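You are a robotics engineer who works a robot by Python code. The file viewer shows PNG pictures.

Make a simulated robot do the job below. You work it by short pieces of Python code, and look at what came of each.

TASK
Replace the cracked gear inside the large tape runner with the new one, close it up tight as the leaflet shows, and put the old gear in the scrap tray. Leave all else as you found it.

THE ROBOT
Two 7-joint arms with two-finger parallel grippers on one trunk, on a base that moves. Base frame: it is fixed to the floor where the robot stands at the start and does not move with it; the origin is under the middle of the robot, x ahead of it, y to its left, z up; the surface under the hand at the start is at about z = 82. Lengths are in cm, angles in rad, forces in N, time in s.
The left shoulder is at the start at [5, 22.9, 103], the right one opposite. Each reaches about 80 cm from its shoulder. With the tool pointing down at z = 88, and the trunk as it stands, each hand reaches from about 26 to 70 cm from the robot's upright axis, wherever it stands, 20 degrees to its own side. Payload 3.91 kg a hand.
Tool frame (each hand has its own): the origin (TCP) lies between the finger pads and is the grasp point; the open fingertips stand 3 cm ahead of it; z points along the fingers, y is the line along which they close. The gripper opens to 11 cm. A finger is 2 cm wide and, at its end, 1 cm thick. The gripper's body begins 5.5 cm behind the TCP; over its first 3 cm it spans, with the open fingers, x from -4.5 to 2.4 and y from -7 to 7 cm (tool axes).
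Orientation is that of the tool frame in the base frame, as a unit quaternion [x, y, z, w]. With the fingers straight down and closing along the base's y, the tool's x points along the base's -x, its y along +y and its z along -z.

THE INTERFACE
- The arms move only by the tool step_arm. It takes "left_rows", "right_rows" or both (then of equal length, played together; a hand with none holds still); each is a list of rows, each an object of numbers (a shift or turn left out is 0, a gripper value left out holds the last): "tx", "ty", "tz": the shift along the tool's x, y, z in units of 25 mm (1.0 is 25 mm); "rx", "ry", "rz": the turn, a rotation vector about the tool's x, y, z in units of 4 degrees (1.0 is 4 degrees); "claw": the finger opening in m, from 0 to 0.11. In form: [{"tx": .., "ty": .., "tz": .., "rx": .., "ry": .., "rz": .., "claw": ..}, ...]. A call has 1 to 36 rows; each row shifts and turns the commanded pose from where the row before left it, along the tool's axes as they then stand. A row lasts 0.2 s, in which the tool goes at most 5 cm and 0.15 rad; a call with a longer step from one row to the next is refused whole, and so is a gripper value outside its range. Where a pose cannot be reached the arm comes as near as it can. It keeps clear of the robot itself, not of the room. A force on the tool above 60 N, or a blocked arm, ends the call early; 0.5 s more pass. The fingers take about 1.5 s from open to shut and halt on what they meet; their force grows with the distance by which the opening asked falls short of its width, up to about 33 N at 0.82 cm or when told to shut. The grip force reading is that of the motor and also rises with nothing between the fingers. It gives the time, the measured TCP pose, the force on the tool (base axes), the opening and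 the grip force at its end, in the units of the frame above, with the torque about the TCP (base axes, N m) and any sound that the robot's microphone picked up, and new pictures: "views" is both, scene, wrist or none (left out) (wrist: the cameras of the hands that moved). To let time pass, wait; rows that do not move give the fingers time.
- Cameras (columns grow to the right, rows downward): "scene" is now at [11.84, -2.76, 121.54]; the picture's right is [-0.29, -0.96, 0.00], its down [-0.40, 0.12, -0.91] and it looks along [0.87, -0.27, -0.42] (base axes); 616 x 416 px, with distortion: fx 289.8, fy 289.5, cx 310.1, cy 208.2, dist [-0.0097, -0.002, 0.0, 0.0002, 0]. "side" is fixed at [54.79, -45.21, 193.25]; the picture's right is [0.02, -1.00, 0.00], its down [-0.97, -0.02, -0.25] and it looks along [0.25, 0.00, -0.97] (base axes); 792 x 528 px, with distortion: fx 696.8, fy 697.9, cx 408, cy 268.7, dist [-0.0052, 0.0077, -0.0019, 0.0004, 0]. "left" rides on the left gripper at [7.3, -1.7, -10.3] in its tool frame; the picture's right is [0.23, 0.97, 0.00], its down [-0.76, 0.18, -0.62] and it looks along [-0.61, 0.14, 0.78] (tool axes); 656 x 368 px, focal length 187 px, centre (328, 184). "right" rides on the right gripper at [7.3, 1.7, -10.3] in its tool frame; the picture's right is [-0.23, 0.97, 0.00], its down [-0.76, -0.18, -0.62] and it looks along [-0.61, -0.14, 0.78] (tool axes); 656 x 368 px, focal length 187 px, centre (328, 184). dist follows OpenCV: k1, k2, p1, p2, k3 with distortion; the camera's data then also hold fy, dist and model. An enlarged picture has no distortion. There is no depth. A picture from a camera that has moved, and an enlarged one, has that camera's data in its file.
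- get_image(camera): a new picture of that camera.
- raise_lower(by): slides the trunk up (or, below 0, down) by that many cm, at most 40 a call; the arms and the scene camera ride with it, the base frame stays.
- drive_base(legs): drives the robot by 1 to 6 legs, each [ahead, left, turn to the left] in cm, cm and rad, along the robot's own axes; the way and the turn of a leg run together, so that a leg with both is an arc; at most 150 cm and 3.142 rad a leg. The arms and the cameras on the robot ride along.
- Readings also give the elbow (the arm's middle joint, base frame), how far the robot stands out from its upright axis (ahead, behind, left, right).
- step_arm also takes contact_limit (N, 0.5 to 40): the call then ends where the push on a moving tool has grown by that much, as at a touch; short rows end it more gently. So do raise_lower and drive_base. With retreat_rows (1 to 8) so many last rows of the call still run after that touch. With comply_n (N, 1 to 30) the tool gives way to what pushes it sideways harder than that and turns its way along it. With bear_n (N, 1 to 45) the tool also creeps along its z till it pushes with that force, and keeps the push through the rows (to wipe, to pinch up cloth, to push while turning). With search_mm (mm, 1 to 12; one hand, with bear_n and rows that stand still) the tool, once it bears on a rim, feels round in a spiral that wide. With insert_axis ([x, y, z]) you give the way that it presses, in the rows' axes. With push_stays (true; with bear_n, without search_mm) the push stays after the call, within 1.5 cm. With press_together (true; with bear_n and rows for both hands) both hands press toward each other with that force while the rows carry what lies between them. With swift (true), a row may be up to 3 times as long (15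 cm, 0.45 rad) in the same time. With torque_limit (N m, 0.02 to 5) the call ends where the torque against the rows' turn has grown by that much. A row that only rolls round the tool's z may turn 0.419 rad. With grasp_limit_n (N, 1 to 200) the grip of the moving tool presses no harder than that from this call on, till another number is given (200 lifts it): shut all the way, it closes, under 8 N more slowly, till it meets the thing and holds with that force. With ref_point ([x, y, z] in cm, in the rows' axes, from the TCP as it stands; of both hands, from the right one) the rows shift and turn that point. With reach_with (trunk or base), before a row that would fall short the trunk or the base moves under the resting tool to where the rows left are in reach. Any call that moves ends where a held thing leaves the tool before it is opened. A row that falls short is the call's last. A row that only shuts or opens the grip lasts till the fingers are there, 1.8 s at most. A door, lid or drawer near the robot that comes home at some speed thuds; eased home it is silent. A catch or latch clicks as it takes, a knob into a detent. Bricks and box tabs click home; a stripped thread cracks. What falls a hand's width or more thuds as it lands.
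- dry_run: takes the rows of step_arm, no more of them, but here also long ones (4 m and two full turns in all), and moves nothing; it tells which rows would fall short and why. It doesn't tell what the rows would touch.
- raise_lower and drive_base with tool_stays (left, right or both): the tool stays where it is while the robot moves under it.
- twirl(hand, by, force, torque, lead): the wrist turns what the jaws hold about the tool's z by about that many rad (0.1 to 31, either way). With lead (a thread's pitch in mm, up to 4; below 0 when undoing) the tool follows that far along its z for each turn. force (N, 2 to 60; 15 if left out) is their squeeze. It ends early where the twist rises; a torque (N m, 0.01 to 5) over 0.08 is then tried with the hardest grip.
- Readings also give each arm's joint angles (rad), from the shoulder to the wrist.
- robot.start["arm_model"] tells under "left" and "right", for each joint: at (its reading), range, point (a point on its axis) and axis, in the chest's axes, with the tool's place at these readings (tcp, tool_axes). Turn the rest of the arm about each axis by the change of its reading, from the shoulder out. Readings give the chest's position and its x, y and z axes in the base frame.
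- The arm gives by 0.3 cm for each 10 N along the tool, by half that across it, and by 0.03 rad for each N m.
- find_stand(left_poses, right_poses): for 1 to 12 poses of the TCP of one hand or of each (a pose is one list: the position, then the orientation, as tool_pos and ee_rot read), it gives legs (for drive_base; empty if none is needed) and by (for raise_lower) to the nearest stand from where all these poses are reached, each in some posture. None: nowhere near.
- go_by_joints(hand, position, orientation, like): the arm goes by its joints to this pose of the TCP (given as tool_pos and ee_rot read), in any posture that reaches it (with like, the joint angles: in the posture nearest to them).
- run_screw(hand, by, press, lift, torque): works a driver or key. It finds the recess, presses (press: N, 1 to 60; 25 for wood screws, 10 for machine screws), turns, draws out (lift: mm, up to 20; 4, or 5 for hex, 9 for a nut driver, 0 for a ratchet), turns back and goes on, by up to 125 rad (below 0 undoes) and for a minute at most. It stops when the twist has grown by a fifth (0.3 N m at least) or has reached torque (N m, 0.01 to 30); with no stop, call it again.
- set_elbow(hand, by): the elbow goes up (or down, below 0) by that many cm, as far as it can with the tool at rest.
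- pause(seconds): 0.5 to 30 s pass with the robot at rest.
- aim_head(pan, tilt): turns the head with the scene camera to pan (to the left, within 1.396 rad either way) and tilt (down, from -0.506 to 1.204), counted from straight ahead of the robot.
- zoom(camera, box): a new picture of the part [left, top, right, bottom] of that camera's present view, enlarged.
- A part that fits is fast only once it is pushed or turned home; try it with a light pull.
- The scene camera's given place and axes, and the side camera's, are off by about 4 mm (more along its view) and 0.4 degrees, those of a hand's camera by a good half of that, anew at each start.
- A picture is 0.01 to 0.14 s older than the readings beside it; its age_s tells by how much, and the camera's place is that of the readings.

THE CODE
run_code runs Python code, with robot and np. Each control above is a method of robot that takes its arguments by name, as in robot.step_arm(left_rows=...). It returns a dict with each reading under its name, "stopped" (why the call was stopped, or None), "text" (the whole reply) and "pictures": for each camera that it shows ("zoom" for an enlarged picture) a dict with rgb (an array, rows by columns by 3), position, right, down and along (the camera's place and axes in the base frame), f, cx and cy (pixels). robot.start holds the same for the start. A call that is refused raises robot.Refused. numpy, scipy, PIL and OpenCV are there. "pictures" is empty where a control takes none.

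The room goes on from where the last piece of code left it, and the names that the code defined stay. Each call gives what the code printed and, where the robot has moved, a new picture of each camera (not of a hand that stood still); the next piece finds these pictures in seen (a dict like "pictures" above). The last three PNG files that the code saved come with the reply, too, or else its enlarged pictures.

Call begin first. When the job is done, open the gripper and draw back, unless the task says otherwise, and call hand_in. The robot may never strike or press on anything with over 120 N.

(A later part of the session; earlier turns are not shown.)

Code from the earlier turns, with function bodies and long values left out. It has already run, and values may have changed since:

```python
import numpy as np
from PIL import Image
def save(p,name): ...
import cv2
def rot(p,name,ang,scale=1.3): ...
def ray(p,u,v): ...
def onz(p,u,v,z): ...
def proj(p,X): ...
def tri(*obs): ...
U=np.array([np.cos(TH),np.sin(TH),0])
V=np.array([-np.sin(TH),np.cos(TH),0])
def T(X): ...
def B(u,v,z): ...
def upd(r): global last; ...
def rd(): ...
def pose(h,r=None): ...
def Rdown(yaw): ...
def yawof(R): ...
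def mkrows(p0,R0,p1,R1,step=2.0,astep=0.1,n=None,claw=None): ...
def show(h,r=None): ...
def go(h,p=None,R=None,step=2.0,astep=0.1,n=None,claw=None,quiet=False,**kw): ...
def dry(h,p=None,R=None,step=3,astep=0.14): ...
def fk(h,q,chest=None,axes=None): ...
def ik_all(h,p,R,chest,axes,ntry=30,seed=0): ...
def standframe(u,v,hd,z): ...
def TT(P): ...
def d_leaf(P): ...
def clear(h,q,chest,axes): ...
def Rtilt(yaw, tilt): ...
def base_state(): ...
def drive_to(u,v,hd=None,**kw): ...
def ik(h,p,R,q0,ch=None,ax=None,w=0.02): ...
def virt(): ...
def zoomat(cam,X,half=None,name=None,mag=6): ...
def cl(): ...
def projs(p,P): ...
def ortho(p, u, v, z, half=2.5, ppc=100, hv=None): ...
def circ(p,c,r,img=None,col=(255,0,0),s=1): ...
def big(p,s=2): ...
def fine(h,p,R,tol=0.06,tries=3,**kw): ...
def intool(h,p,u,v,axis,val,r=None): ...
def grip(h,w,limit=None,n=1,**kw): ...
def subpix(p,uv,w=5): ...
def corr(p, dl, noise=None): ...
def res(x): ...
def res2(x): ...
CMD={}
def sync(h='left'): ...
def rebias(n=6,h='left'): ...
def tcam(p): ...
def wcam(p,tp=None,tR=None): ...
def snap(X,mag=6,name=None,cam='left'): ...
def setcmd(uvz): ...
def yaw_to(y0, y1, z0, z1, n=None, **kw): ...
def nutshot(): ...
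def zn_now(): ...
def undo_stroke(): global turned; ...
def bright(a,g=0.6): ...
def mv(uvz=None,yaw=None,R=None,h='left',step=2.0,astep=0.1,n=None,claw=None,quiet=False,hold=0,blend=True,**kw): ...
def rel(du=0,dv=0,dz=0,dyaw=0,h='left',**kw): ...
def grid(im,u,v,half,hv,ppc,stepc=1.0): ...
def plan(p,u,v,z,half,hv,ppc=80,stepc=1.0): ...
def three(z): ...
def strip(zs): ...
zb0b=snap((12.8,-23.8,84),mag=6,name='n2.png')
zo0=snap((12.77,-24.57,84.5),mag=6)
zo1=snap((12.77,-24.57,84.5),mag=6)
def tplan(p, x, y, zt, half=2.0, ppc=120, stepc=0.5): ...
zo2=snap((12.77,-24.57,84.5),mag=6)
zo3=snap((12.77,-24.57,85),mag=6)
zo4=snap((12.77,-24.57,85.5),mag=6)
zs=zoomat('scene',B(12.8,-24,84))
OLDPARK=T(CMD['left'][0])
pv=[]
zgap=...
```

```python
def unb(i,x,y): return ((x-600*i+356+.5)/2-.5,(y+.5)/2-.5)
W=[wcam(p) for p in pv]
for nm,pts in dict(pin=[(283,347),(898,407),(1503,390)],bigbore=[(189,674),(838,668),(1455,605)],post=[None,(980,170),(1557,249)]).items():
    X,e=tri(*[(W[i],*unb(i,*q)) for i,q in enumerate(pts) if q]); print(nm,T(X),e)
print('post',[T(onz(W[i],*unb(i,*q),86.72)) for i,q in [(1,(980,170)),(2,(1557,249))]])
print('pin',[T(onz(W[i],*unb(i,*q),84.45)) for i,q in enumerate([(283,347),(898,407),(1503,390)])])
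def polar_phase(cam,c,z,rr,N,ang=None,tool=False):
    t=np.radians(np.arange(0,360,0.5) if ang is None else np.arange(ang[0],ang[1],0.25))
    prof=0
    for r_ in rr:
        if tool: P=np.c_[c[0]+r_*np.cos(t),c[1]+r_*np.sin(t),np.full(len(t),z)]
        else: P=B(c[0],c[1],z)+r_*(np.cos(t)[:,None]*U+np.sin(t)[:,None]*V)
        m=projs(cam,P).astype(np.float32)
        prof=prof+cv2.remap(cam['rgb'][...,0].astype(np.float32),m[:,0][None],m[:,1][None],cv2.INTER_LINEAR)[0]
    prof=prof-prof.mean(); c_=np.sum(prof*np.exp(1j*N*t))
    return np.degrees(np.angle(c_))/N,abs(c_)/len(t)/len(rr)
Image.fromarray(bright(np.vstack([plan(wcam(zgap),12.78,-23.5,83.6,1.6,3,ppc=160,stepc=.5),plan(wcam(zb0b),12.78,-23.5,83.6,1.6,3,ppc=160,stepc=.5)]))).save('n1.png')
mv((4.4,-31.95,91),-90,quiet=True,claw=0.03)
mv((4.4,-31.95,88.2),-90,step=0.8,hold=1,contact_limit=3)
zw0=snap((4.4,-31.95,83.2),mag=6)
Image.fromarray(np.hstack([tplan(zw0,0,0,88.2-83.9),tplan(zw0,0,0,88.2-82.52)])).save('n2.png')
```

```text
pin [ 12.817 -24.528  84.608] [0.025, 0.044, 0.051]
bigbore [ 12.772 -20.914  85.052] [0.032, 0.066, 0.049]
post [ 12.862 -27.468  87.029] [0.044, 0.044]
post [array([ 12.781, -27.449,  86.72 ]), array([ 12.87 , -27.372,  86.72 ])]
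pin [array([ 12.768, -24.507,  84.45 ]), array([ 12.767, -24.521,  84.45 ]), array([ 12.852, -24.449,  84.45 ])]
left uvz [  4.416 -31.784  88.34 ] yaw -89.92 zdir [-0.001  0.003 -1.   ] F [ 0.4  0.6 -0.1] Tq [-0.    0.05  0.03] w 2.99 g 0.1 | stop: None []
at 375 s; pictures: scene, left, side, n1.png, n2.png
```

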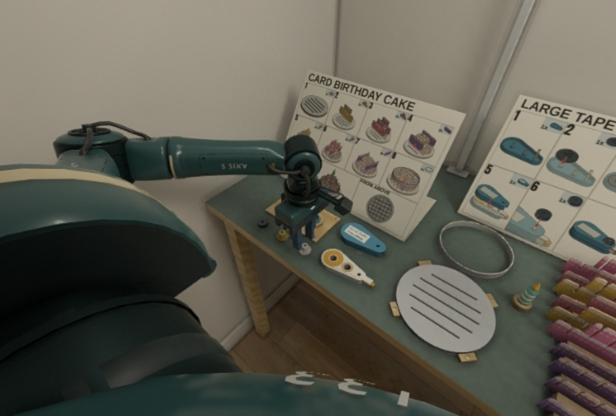

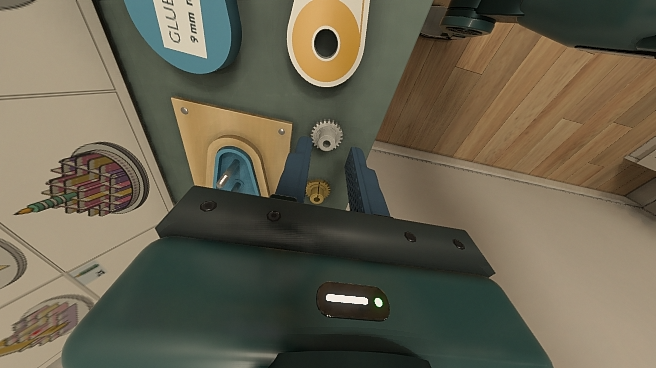

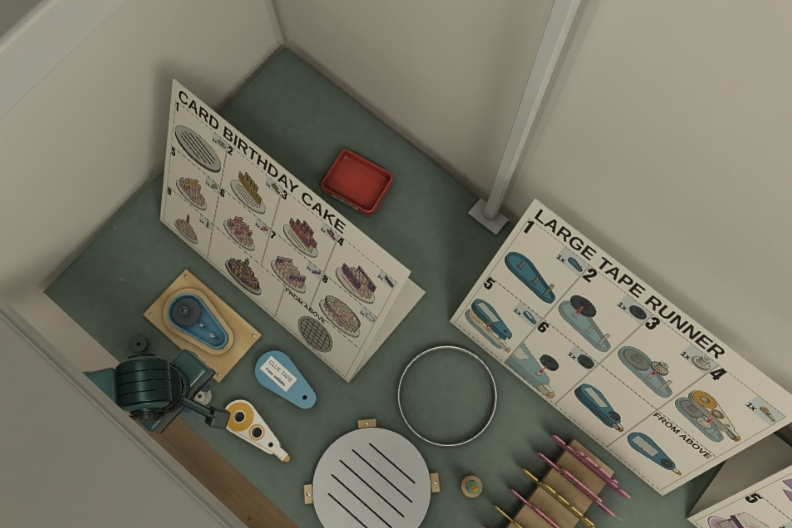

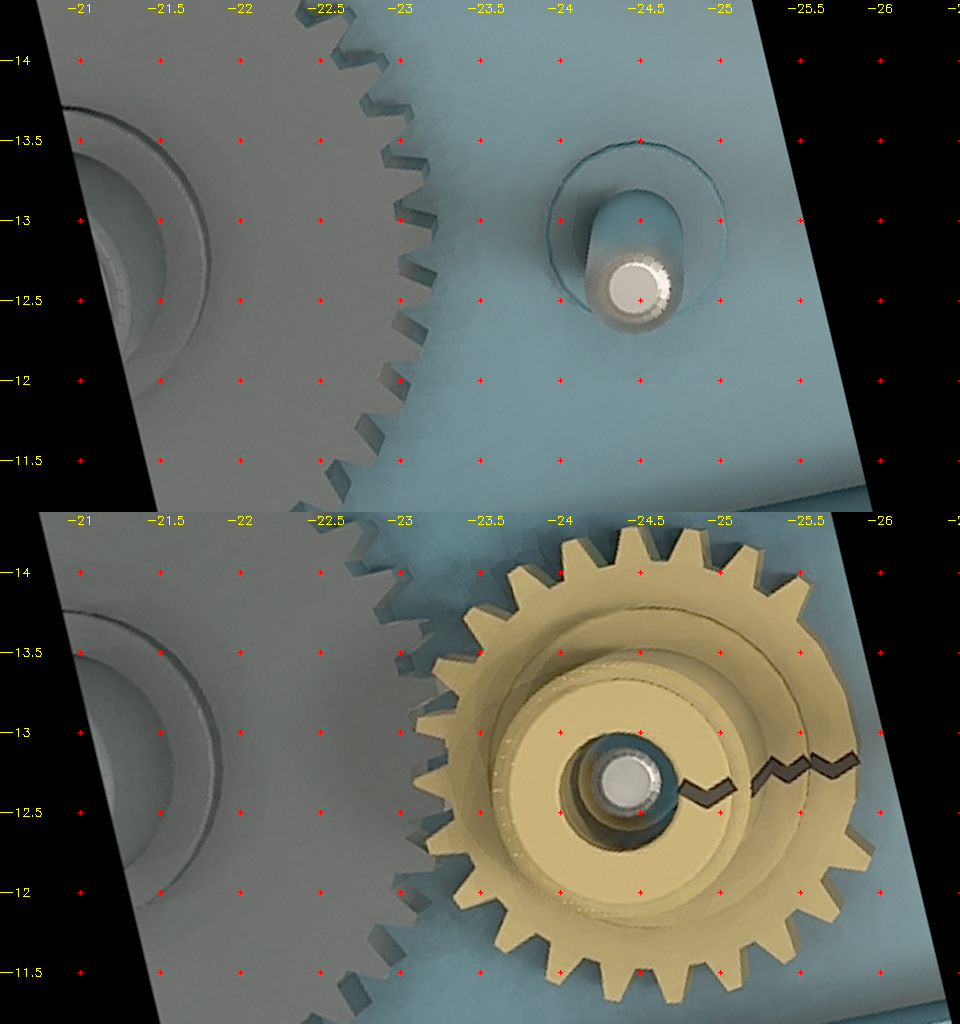

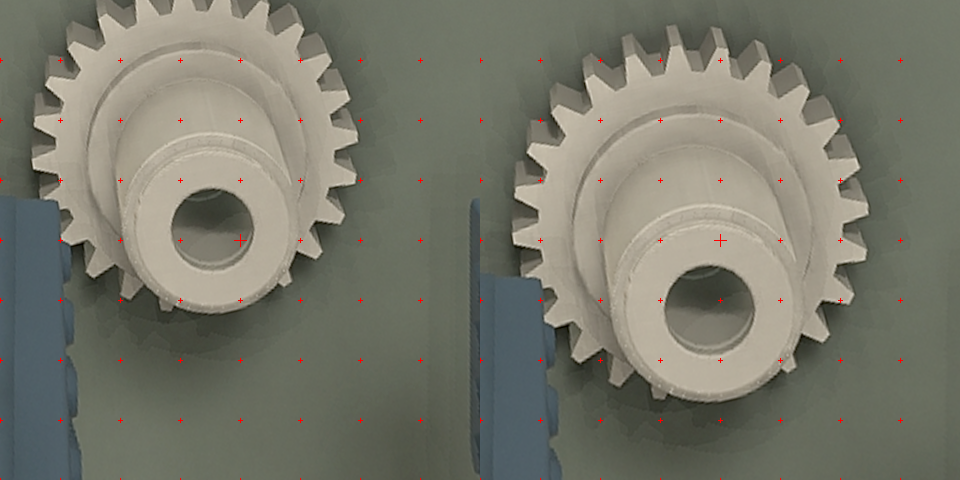

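```python
def fit_gear(p,zt,c0,ang=(-125,125),N=25):
    # best centre and tooth phase (tool axes; angle from +x toward +y) from the teeth's top faces
    cam=tcam(p); best=None
    for dx in np.arange(-0.12,0.121,0.02):
        for dy in np.arange(-0.12,0.121,0.02):
            ph,a=polar_phase(cam,(c0[0]+dx,c0[1]+dy),zt,[1.3,1.35,1.4,1.44],N,ang,tool=True)
            if best is None or a>best[0]: best=(a,ph,c0[0]+dx,c0[1]+dy)
    return best
for N in (23,24,25,26): print(N,fit_gear(zw0,88.2-82.52,(0.07,-0.24),N=N))
print('old',fit_gear(zb0b,90.95-83.6,(5.03,0.1),ang=(50,310)), fit_gear(zo0,88.5-83.6,(0.0,0.0),ang=(40,130)))
```

```text
23 (np.float64(17.488195331480625), np.float64(-4.980304971661667), np.float64(0.19000000000000006), np.float64(-0.23999999999999996))
24 (np.float64(26.170202908213906), np.float64(-4.696881308641207), np.float64(0.15000000000000005), np.float64(-0.23999999999999996))
25 (np.float64(21.02558282966346), np.float64(-4.020640112844337), np.float64(0.07000000000000003), np.float64(-0.25999999999999995))
26 (np.float64(14.236629511974419), np.float64(-3.4487762942827453), np.float64(-0.009999999999999981), np.float64(-0.27999999999999997))
old (np.float64(23.372305376050914), np.float64(2.157737319420427), np.float64(5.15), np.float64(0.04000000000000002)) (np.float64(20.668704612224865), np.float64(-1.6787528217556686), np.float64(0.10000000000000003), np.float64(-0.03999999999999998))
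at 375 s; pictures: none, as the robot has not moved
```

```python
mv((4.6,-26.5,91.5),-90,hold=1)
zw1=snap((4.55,-32,83),mag=6)
cam=wcam(zw1)
im=plan(cam,4.6,-32,82.52,2,2,ppc=200,stepc=.5); Image.fromarray(im).save('n1.png')
for N in (23,24,25,26):
    best=max((polar_phase(cam,(4.6+du,-31.95+dv),82.52,[1.3,1.35,1.4,1.44],N)[::-1]+(4.6+du,-31.95+dv) for du in np.arange(-.2,.21,.02) for dv in np.arange(-.2,.21,.02)))
    print(N,np.array(best))
cam=wcam(zb0b)
for N in (23,24,25,26):
    best=max((polar_phase(cam,(12.8+du,-24.55+dv),83.6,[1.3,1.35,1.4,1.44],N,(-50,225))[::-1]+(12.8+du,-24.55+dv) for du in np.arange(-.1,.11,.02) for dv in np.arange(-.1,.11,.02)))
    print('old',N,np.array(best))
```

```text
left uvz [  4.566 -26.439  91.55 ] yaw -89.92 zdir [ 0.001  0.002 -1.   ] F [0.1 0.1 0.6] Tq [ 0.   -0.02  0.  ] w 2.99 g 0.0 | stop: None []
23 [ 22.715  -6.824   4.62  -32.03 ]
24 [ 39.841   4.756   4.62  -31.93 ]
25 [ 20.265   0.883   4.62  -31.85 ]
26 [ 11.288  -4.856   4.7   -31.79 ]
old 23 [ 25.198   1.765  12.8   -24.51 ]
old 24 [ 31.044   5.318  12.8   -24.59 ]
old 25 [ 21.963  -5.85   12.8   -24.65 ]
old 26 [ 10.076  -5.606  12.7   -24.65 ]
at 376 s; pictures: scene, left, side, n1.png
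```

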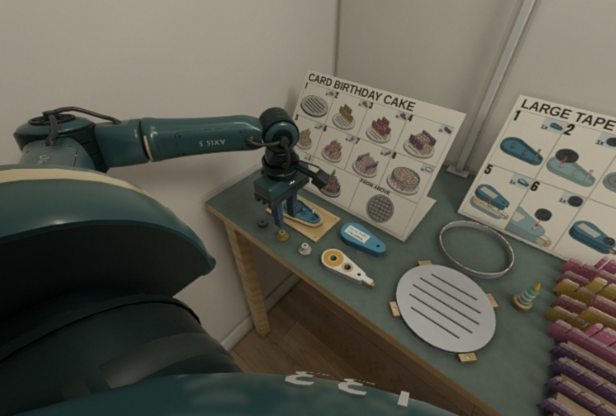

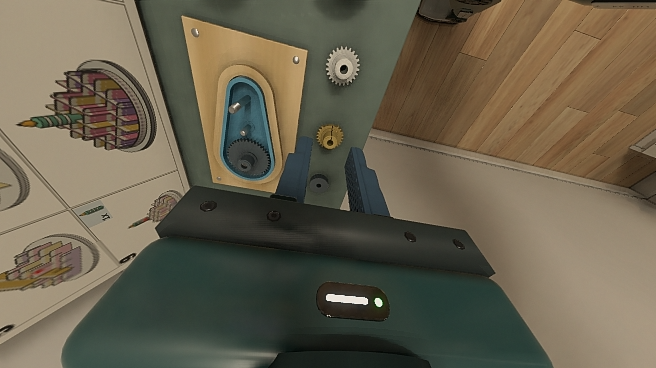

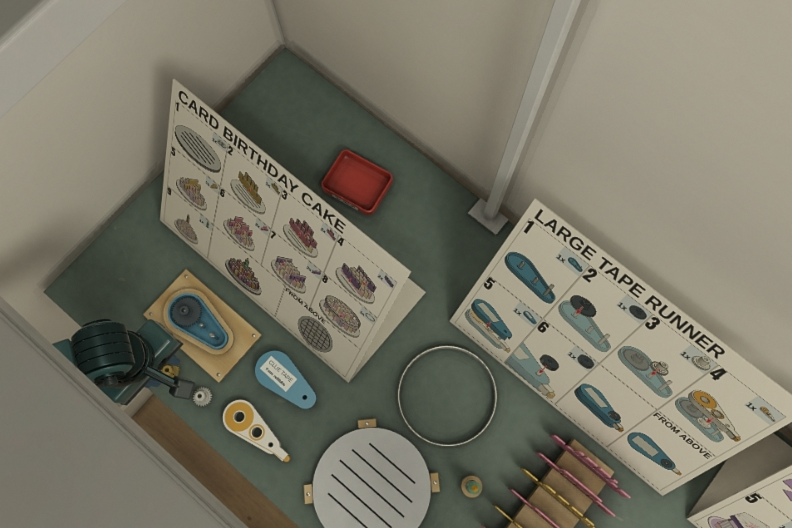

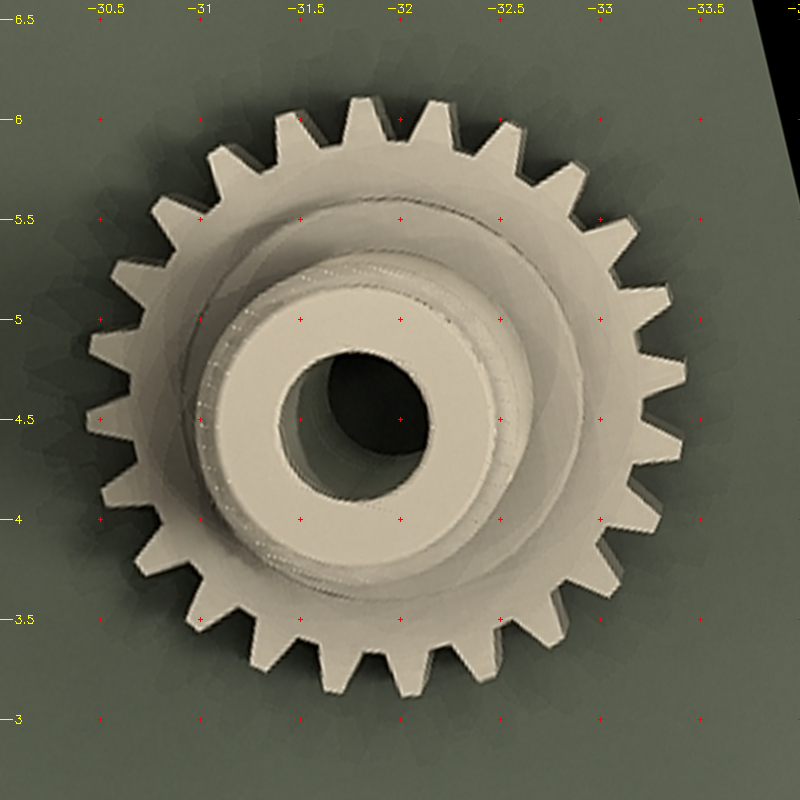

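```python
for k in (0,1,2):
    cam=W[k]
    pin=T(onz(cam,*unb(k,*[(283,347),(898,407),(1503,390)][k]),84.45))
    best=max((polar_phase(cam,(12.8+du,-20.85+dv),83.6,[2.18,2.22,2.26,2.3,2.34],40,(-200,20))[::-1]+(12.8+du,-20.85+dv) for du in np.arange(-.14,.15,.02) for dv in np.arange(-.14,.15,.02)))
    print(k,np.array(best),pin)
# direct look at the gap near the line of centres
ims=[bright(plan(c,12.78,-23.6,83.6,0.8,1.5,ppc=300,stepc=.25),0.5) for c in (wcam(zgap),W[1])]
Image.fromarray(np.vstack(ims)).save('n1.png')
```

```text
0 [  9.959   3.818  12.74  -20.85 ] [ 12.768 -24.507  84.45 ]
1 [  9.25    3.741  12.72  -20.95 ] [ 12.767 -24.521  84.45 ]
2 [  9.466   3.691  12.82  -20.87 ] [ 12.852 -24.449  84.45 ]
at 376 s; pictures: n1.png
```

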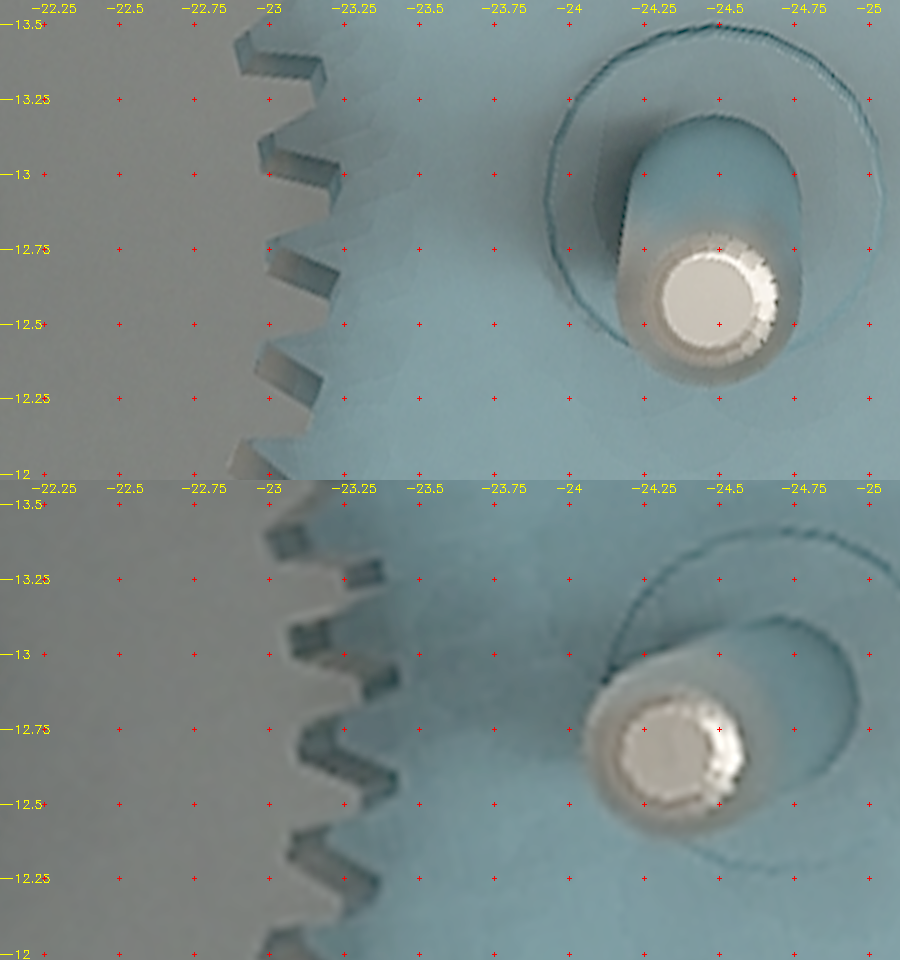

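```python
mv((4.62,-31.95,90),-90,quiet=True,claw=0.028)
mv((4.62,-31.95,87.2),-90,step=0.8,hold=1,contact_limit=3)
mv((4.62,-31.95,85.9),-90,step=0.3,hold=1,contact_limit=3)
zw2=snap((4.62,-31.95,83.2),mag=6)
print(fit_gear(zw2,85.9-82.52,(0,0),N=24,ang=(-100,100)))
Image.fromarray(np.hstack([tplan(zw2,0,0,85.9-83.9),tplan(zw2,0,0,85.9-82.52)])).save('n2.png')
```

```text
left uvz [  4.568 -32.034  87.22 ] yaw -90.07 zdir [-0.005 -0.002 -1.   ] F [ 0.1  0.2 -0.4] Tq [-0.05 -0.02 -0.04] w 2.78 g 0.0 | stop: None []
left uvz [  4.563 -31.948  85.93 ] yaw -90.07 zdir [ 0.002 -0.001 -1.   ] F [ 0.2 -0.2  1.6] Tq [0.02 0.03 0.01] w 2.78 g 0.2 | stop: None []
(np.float64(15.97365932400618), np.float64(-4.289121455693344), np.float64(0.08000000000000004), np.float64(0.020000000000000018))
at 380 s; pictures: scene, left, side, n2.png
```

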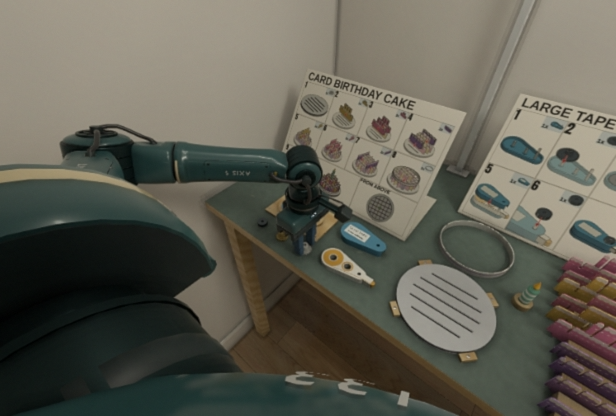

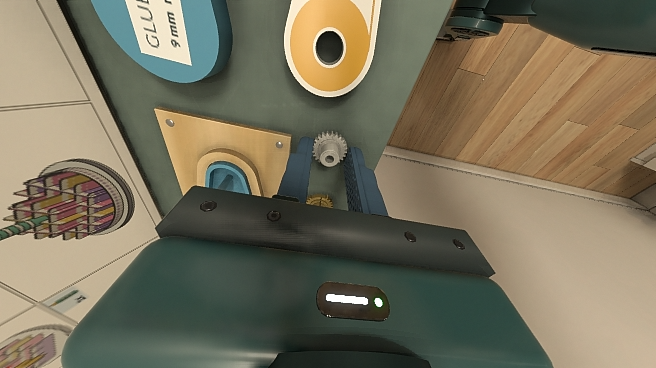

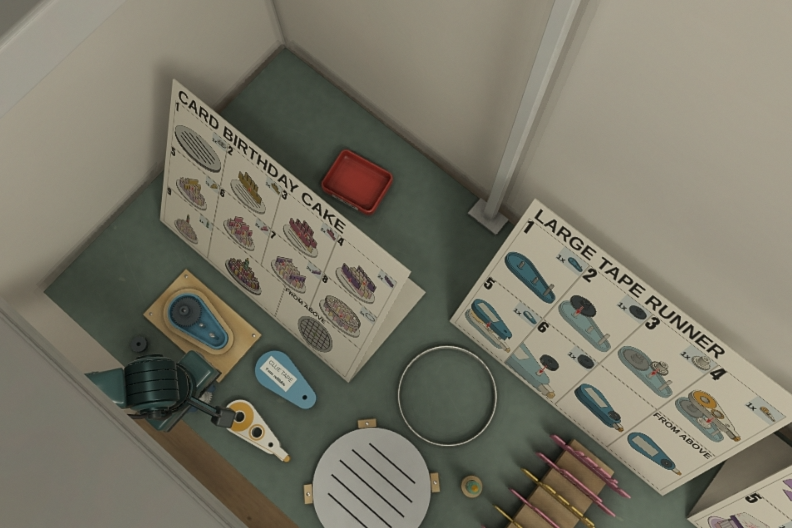

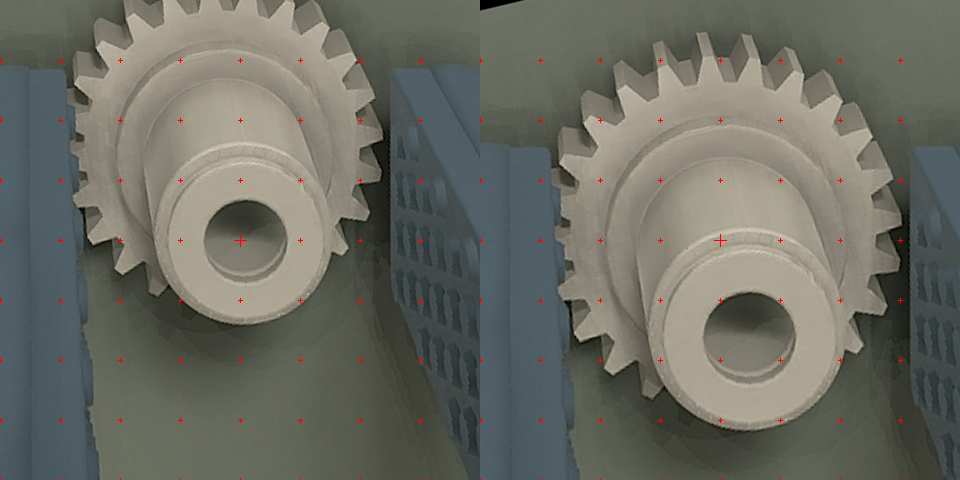

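```python
grip('left',0.0,12,n=4)
zw3=snap((4.62,-31.95,83.2),mag=6)
rel(dz=1.0,step=0.25,quiet=True); rel(dz=5,step=1.5,quiet=True)
mv((12.78,-24.52,91.9),-91,quiet=True)
mv((12.78,-24.52,89.6),-91,step=0.8,contact_limit=3,quiet=True)
mv((12.78,-24.52,88.65),-91,step=0.2,contact_limit=2.5,hold=1)
zw4=snap((12.78,-25.3,85.7),mag=6)
print(fit_gear(zw3,85.9-82.52,(0.05,0),N=24,ang=(-50,55)),fit_gear(zw4,85.9-82.52,(0.05,0),N=24,ang=(-50,55)))
def both(p,zt_gear,zt_post): return np.vstack([tplan(p,2.93,0,zt_post,half=1.0,ppc=200,stepc=.25),tplan(p,0,0,zt_gear,half=1.0,ppc=200,stepc=.25)])
Image.fromarray(np.hstack([both(zo2,2.0,86.96-86.72),both(zo3,2.0,87.76-86.72),both(zw4,2.0,88.65-86.72)])).save('n1.png')
save(zw4,'n2.png')
zoomat('scene',B(12.8,-24,84),name='n3.png');
```

```text
left uvz [  4.555 -31.955  85.92 ] yaw -90.07 zdir [ 0.002 -0.001 -1.   ] F [-0.7  0.1  0. ] Tq [ 0.01  0.02 -0.01] w 1.41 g 9.6 | stop: None []
left uvz [ 12.765 -24.392  88.55 ] yaw -90.95 zdir [ 0.005  0.002 -1.   ] F [0.  0.1 0.5] Tq [0.   0.03 0.02] w 1.41 g 10.1 | stop: None []
(np.float64(15.667906574226482), np.float64(-3.488730752673066), np.float64(0.07000000000000002), np.float64(2.7755575615628914e-17)) (np.float64(15.712360332221605), np.float64(1.2334959839519861), np.float64(0.13000000000000006), np.float64(-0.12))
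at 389 s; pictures: scene, left, side, n1.png, n2.png, n3.png
```

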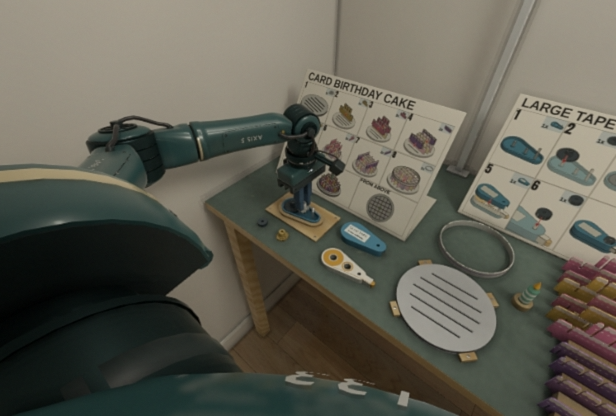

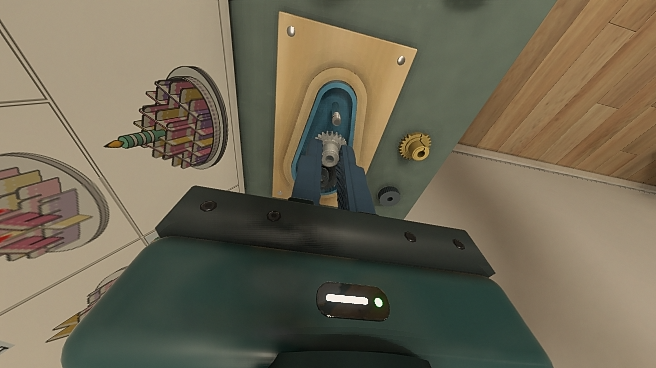

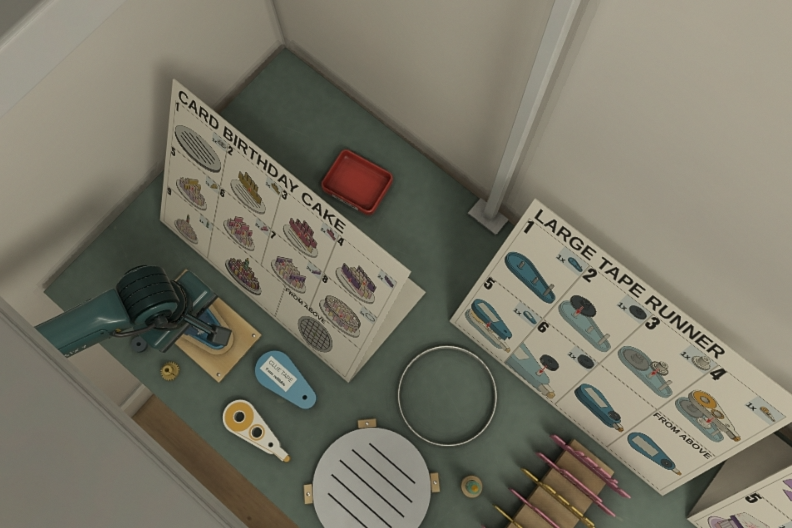

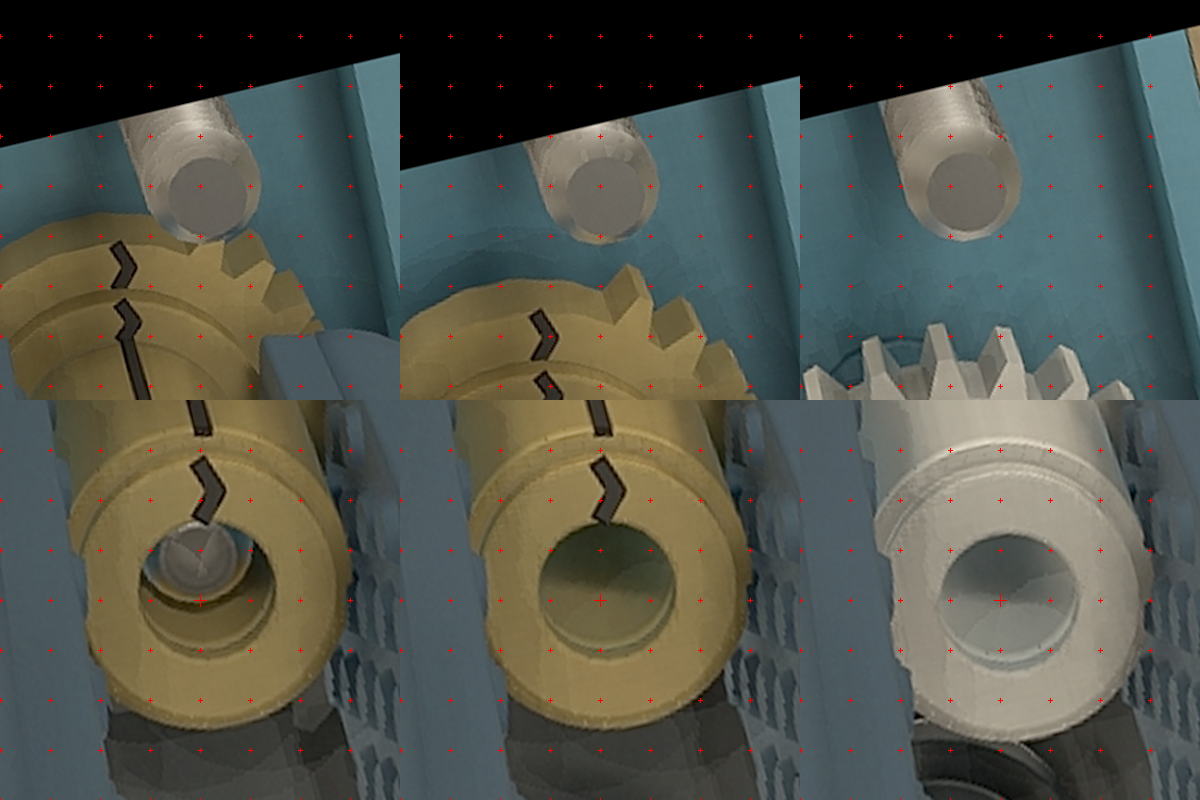

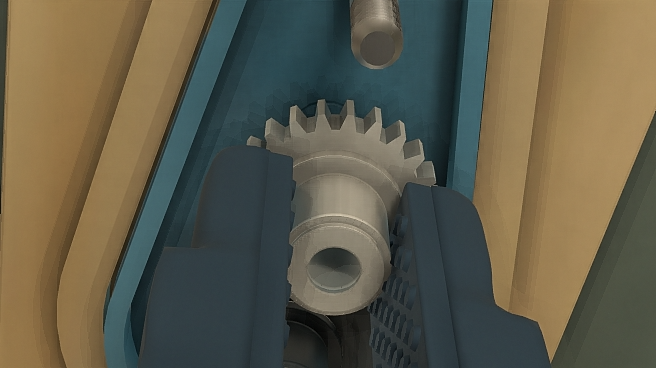

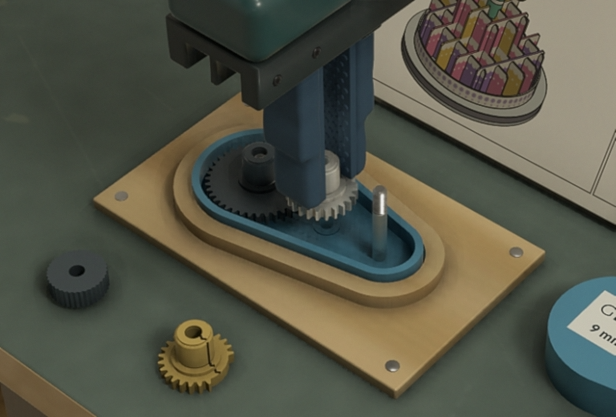

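```python
rel(du=0.15,dv=-0.06,hold=2)
zw5=snap((12.78,-25.3,85.7),mag=6)
for p in (zw3,zw4,zw5): print(polar_phase(tcam(p),(0.05,0.03),85.9-82.52,[1.3,1.35,1.4,1.44],24,(-37.5,52.5),tool=True))
Image.fromarray(np.hstack([both(zo3,2.0,87.76-86.72),both(zw5,2.0,88.62-86.72),tplan(zw5,0,0,3.38,half=2,ppc=200,stepc=.5)])).save('n1.png')
```

```text
left uvz [ 12.794 -24.459  88.6  ] yaw -90.95 zdir [ 0.005  0.002 -1.   ] F [ 0.5 -0.1 -0.1] Tq [-0.   -0.01  0.  ] w 1.41 g 9.7 | stop: None []
(np.float64(-4.729177030680954), np.float64(16.289909983101502))
(np.float64(-4.692174148137364), np.float64(14.939788404692171))
(np.float64(-4.695673784360116), np.float64(14.746290157417254))
at 389 s; pictures: scene, side, n1.png
```

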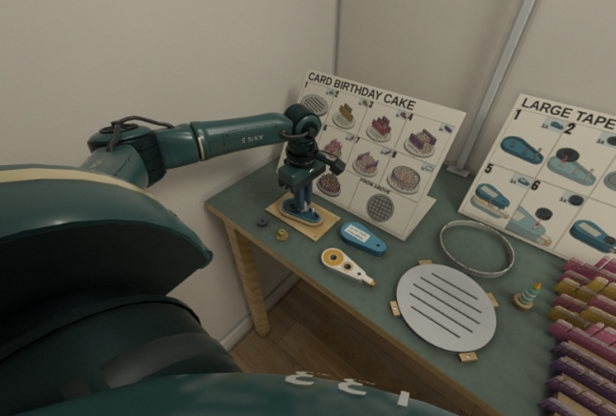

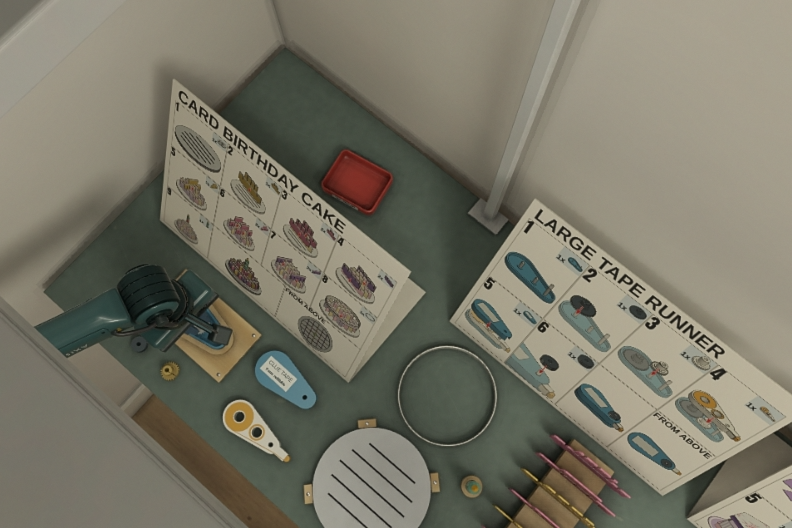

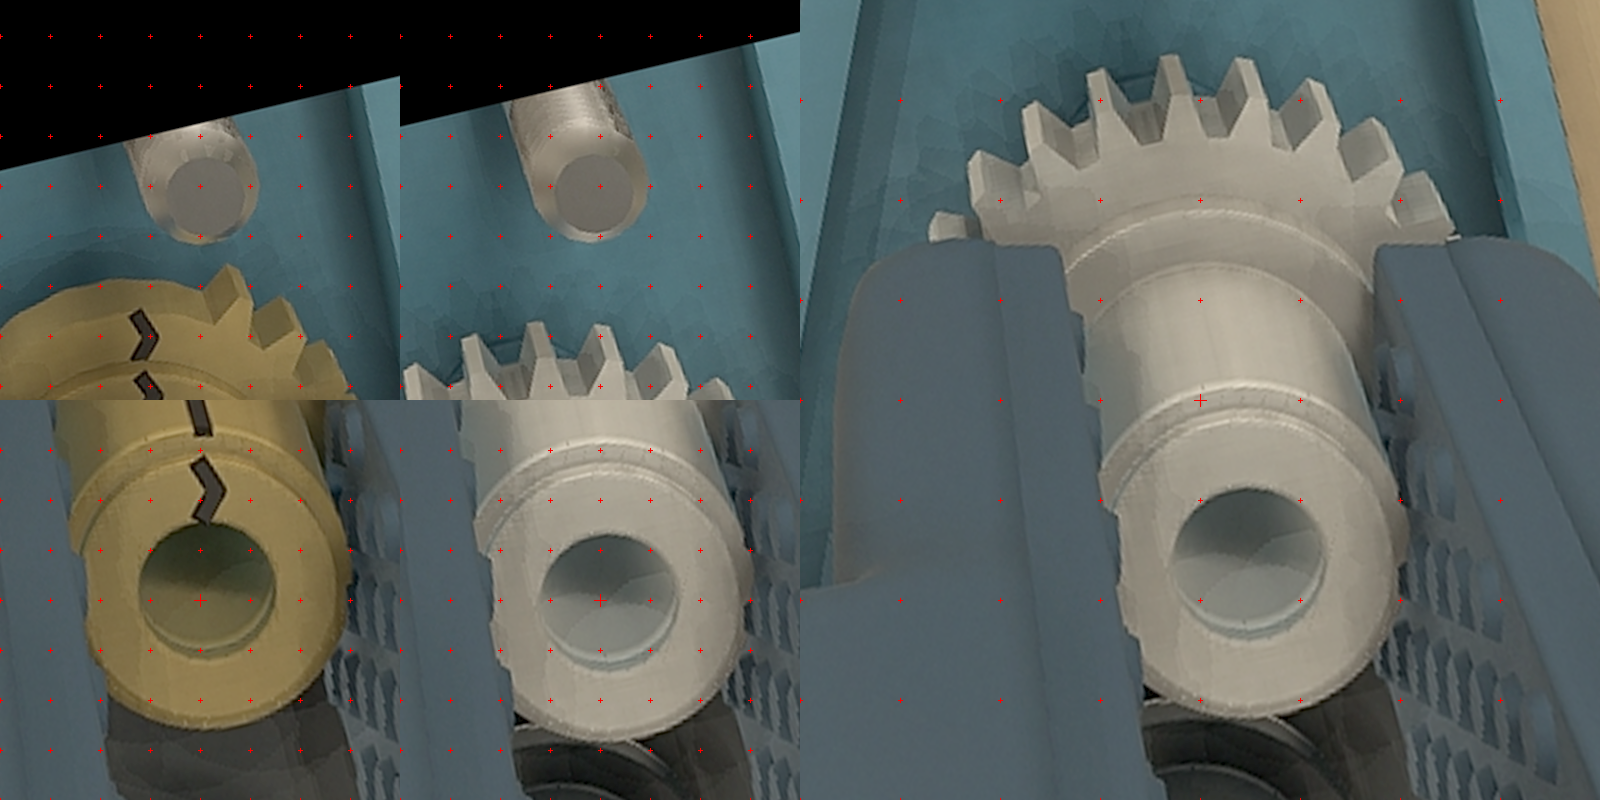

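```python
rel(dv=-0.05,du=0.02,hold=1,quiet=True)
setcmd((12.78,-24.52,88.61))
r=rel(dz=-0.85,step=0.06,contact_limit=2.5,hold=2)
zw6=snap((12.78,-25,85),mag=6)
if not r['stopped']:
    r=rel(dz=-1.0,step=0.05,contact_limit=2.5,hold=2)
zw7=snap((12.78,-25,84.6),mag=6)
print(T(CMD['left'][0]))
Image.fromarray(np.hstack([zw6['rgb'],zw7['rgb'],zo2['rgb']])).save('n1.png')
zoomat('scene',B(12.8,-24,84),name='n3.png');
```

```text
left uvz [ 12.846 -24.572  87.77 ] yaw -90.95 zdir [ 0.005  0.002 -1.   ] F [-0.1  0.4 -0.5] Tq [ 0.   -0.02 -0.04] w 1.41 g 10.0 | stop: None []
left uvz [ 12.855 -24.693  86.74 ] yaw -90.95 zdir [ 0.005  0.002 -1.   ] F [-0.   0.2 -0.4] Tq [ 0.02 -0.02  0.02] w 1.41 g 10.2 | stop: stopped in row 22 (left hand): the force on the tool changed by as much as was asked; the commanded pose now lies on the row's line, as far along as the tool got []
[ 12.78 -24.52  86.76]
at 398 s; pictures: scene, left, side, n1.png, n3.png
```

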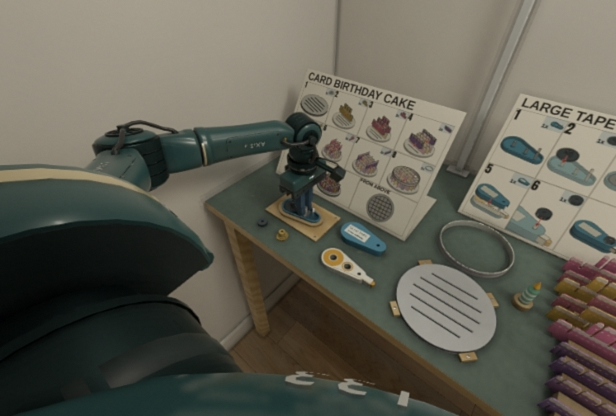

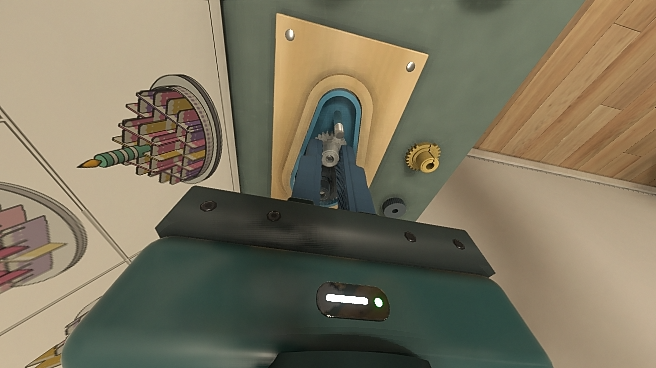

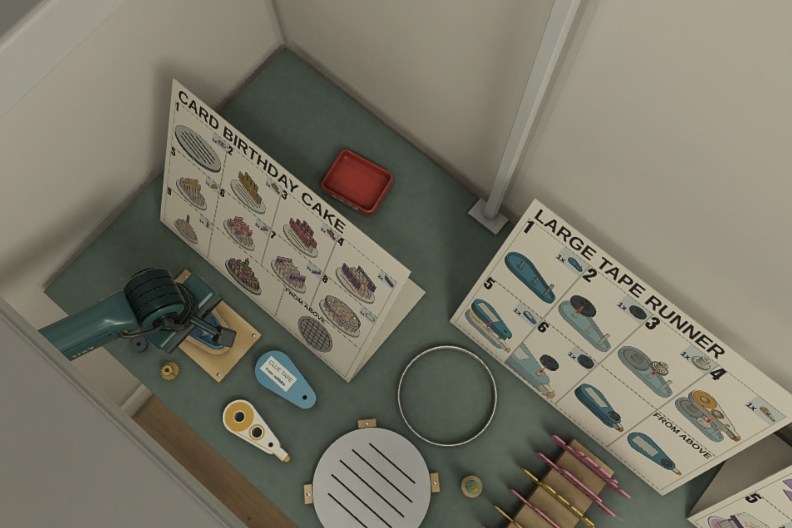

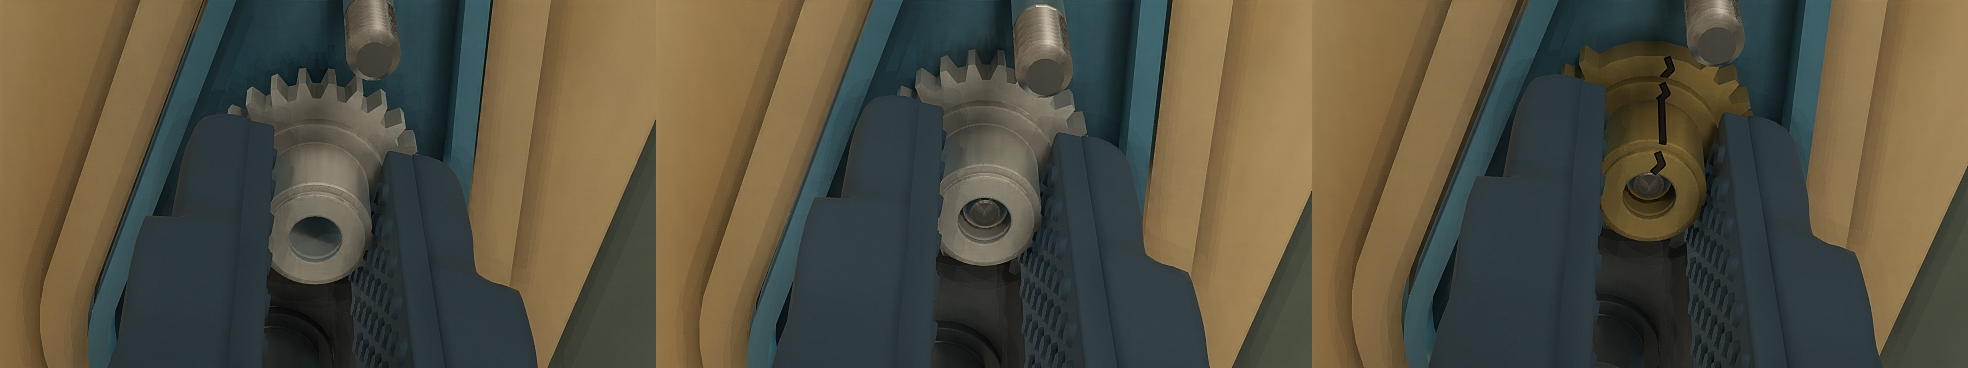

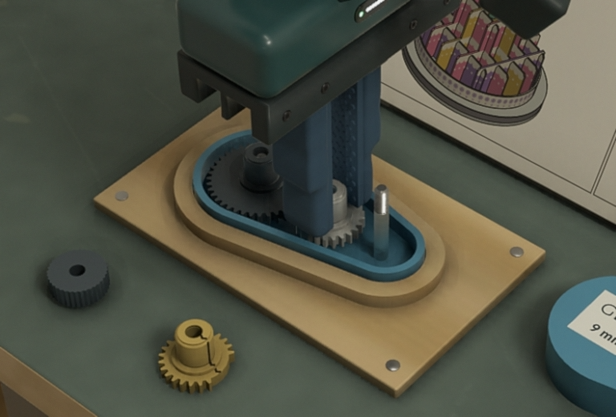

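```python
grip('left',0.028)
rel(dz=4.3,step=0.6,quiet=True)
mv((12.8,-19.5,91),-90,hold=1,claw=0.05)
zb1=snap((12.8,-24,84),mag=2.6,name='n1.png')
zb1b=snap((12.8,-23.8,84),mag=6)
Image.fromarray(np.hstack([zb0b['rgb'],zb1b['rgb']])).save('n2.png')
zoomat('scene',B(12.8,-24,84),name='n3.png');
```

```text
left uvz [ 12.848 -24.685  86.73 ] yaw -90.95 zdir [ 0.005  0.002 -1.   ] F [-0.  -0.8 -0.3] Tq [ 0.03 -0.03  0.  ] w 2.79 g 0.0 | stop: None []
left uvz [ 13.015 -19.584  91.01 ] yaw -90.18 zdir [ 0.001 -0.003 -1.   ] F [-0.4 -0.7  0.3] Tq [ 0.03 -0.01  0.02] w 4.96 g 0.2 | stop: None []
at 402 s; pictures: scene, left, side, n1.png, n2.png, n3.png
```

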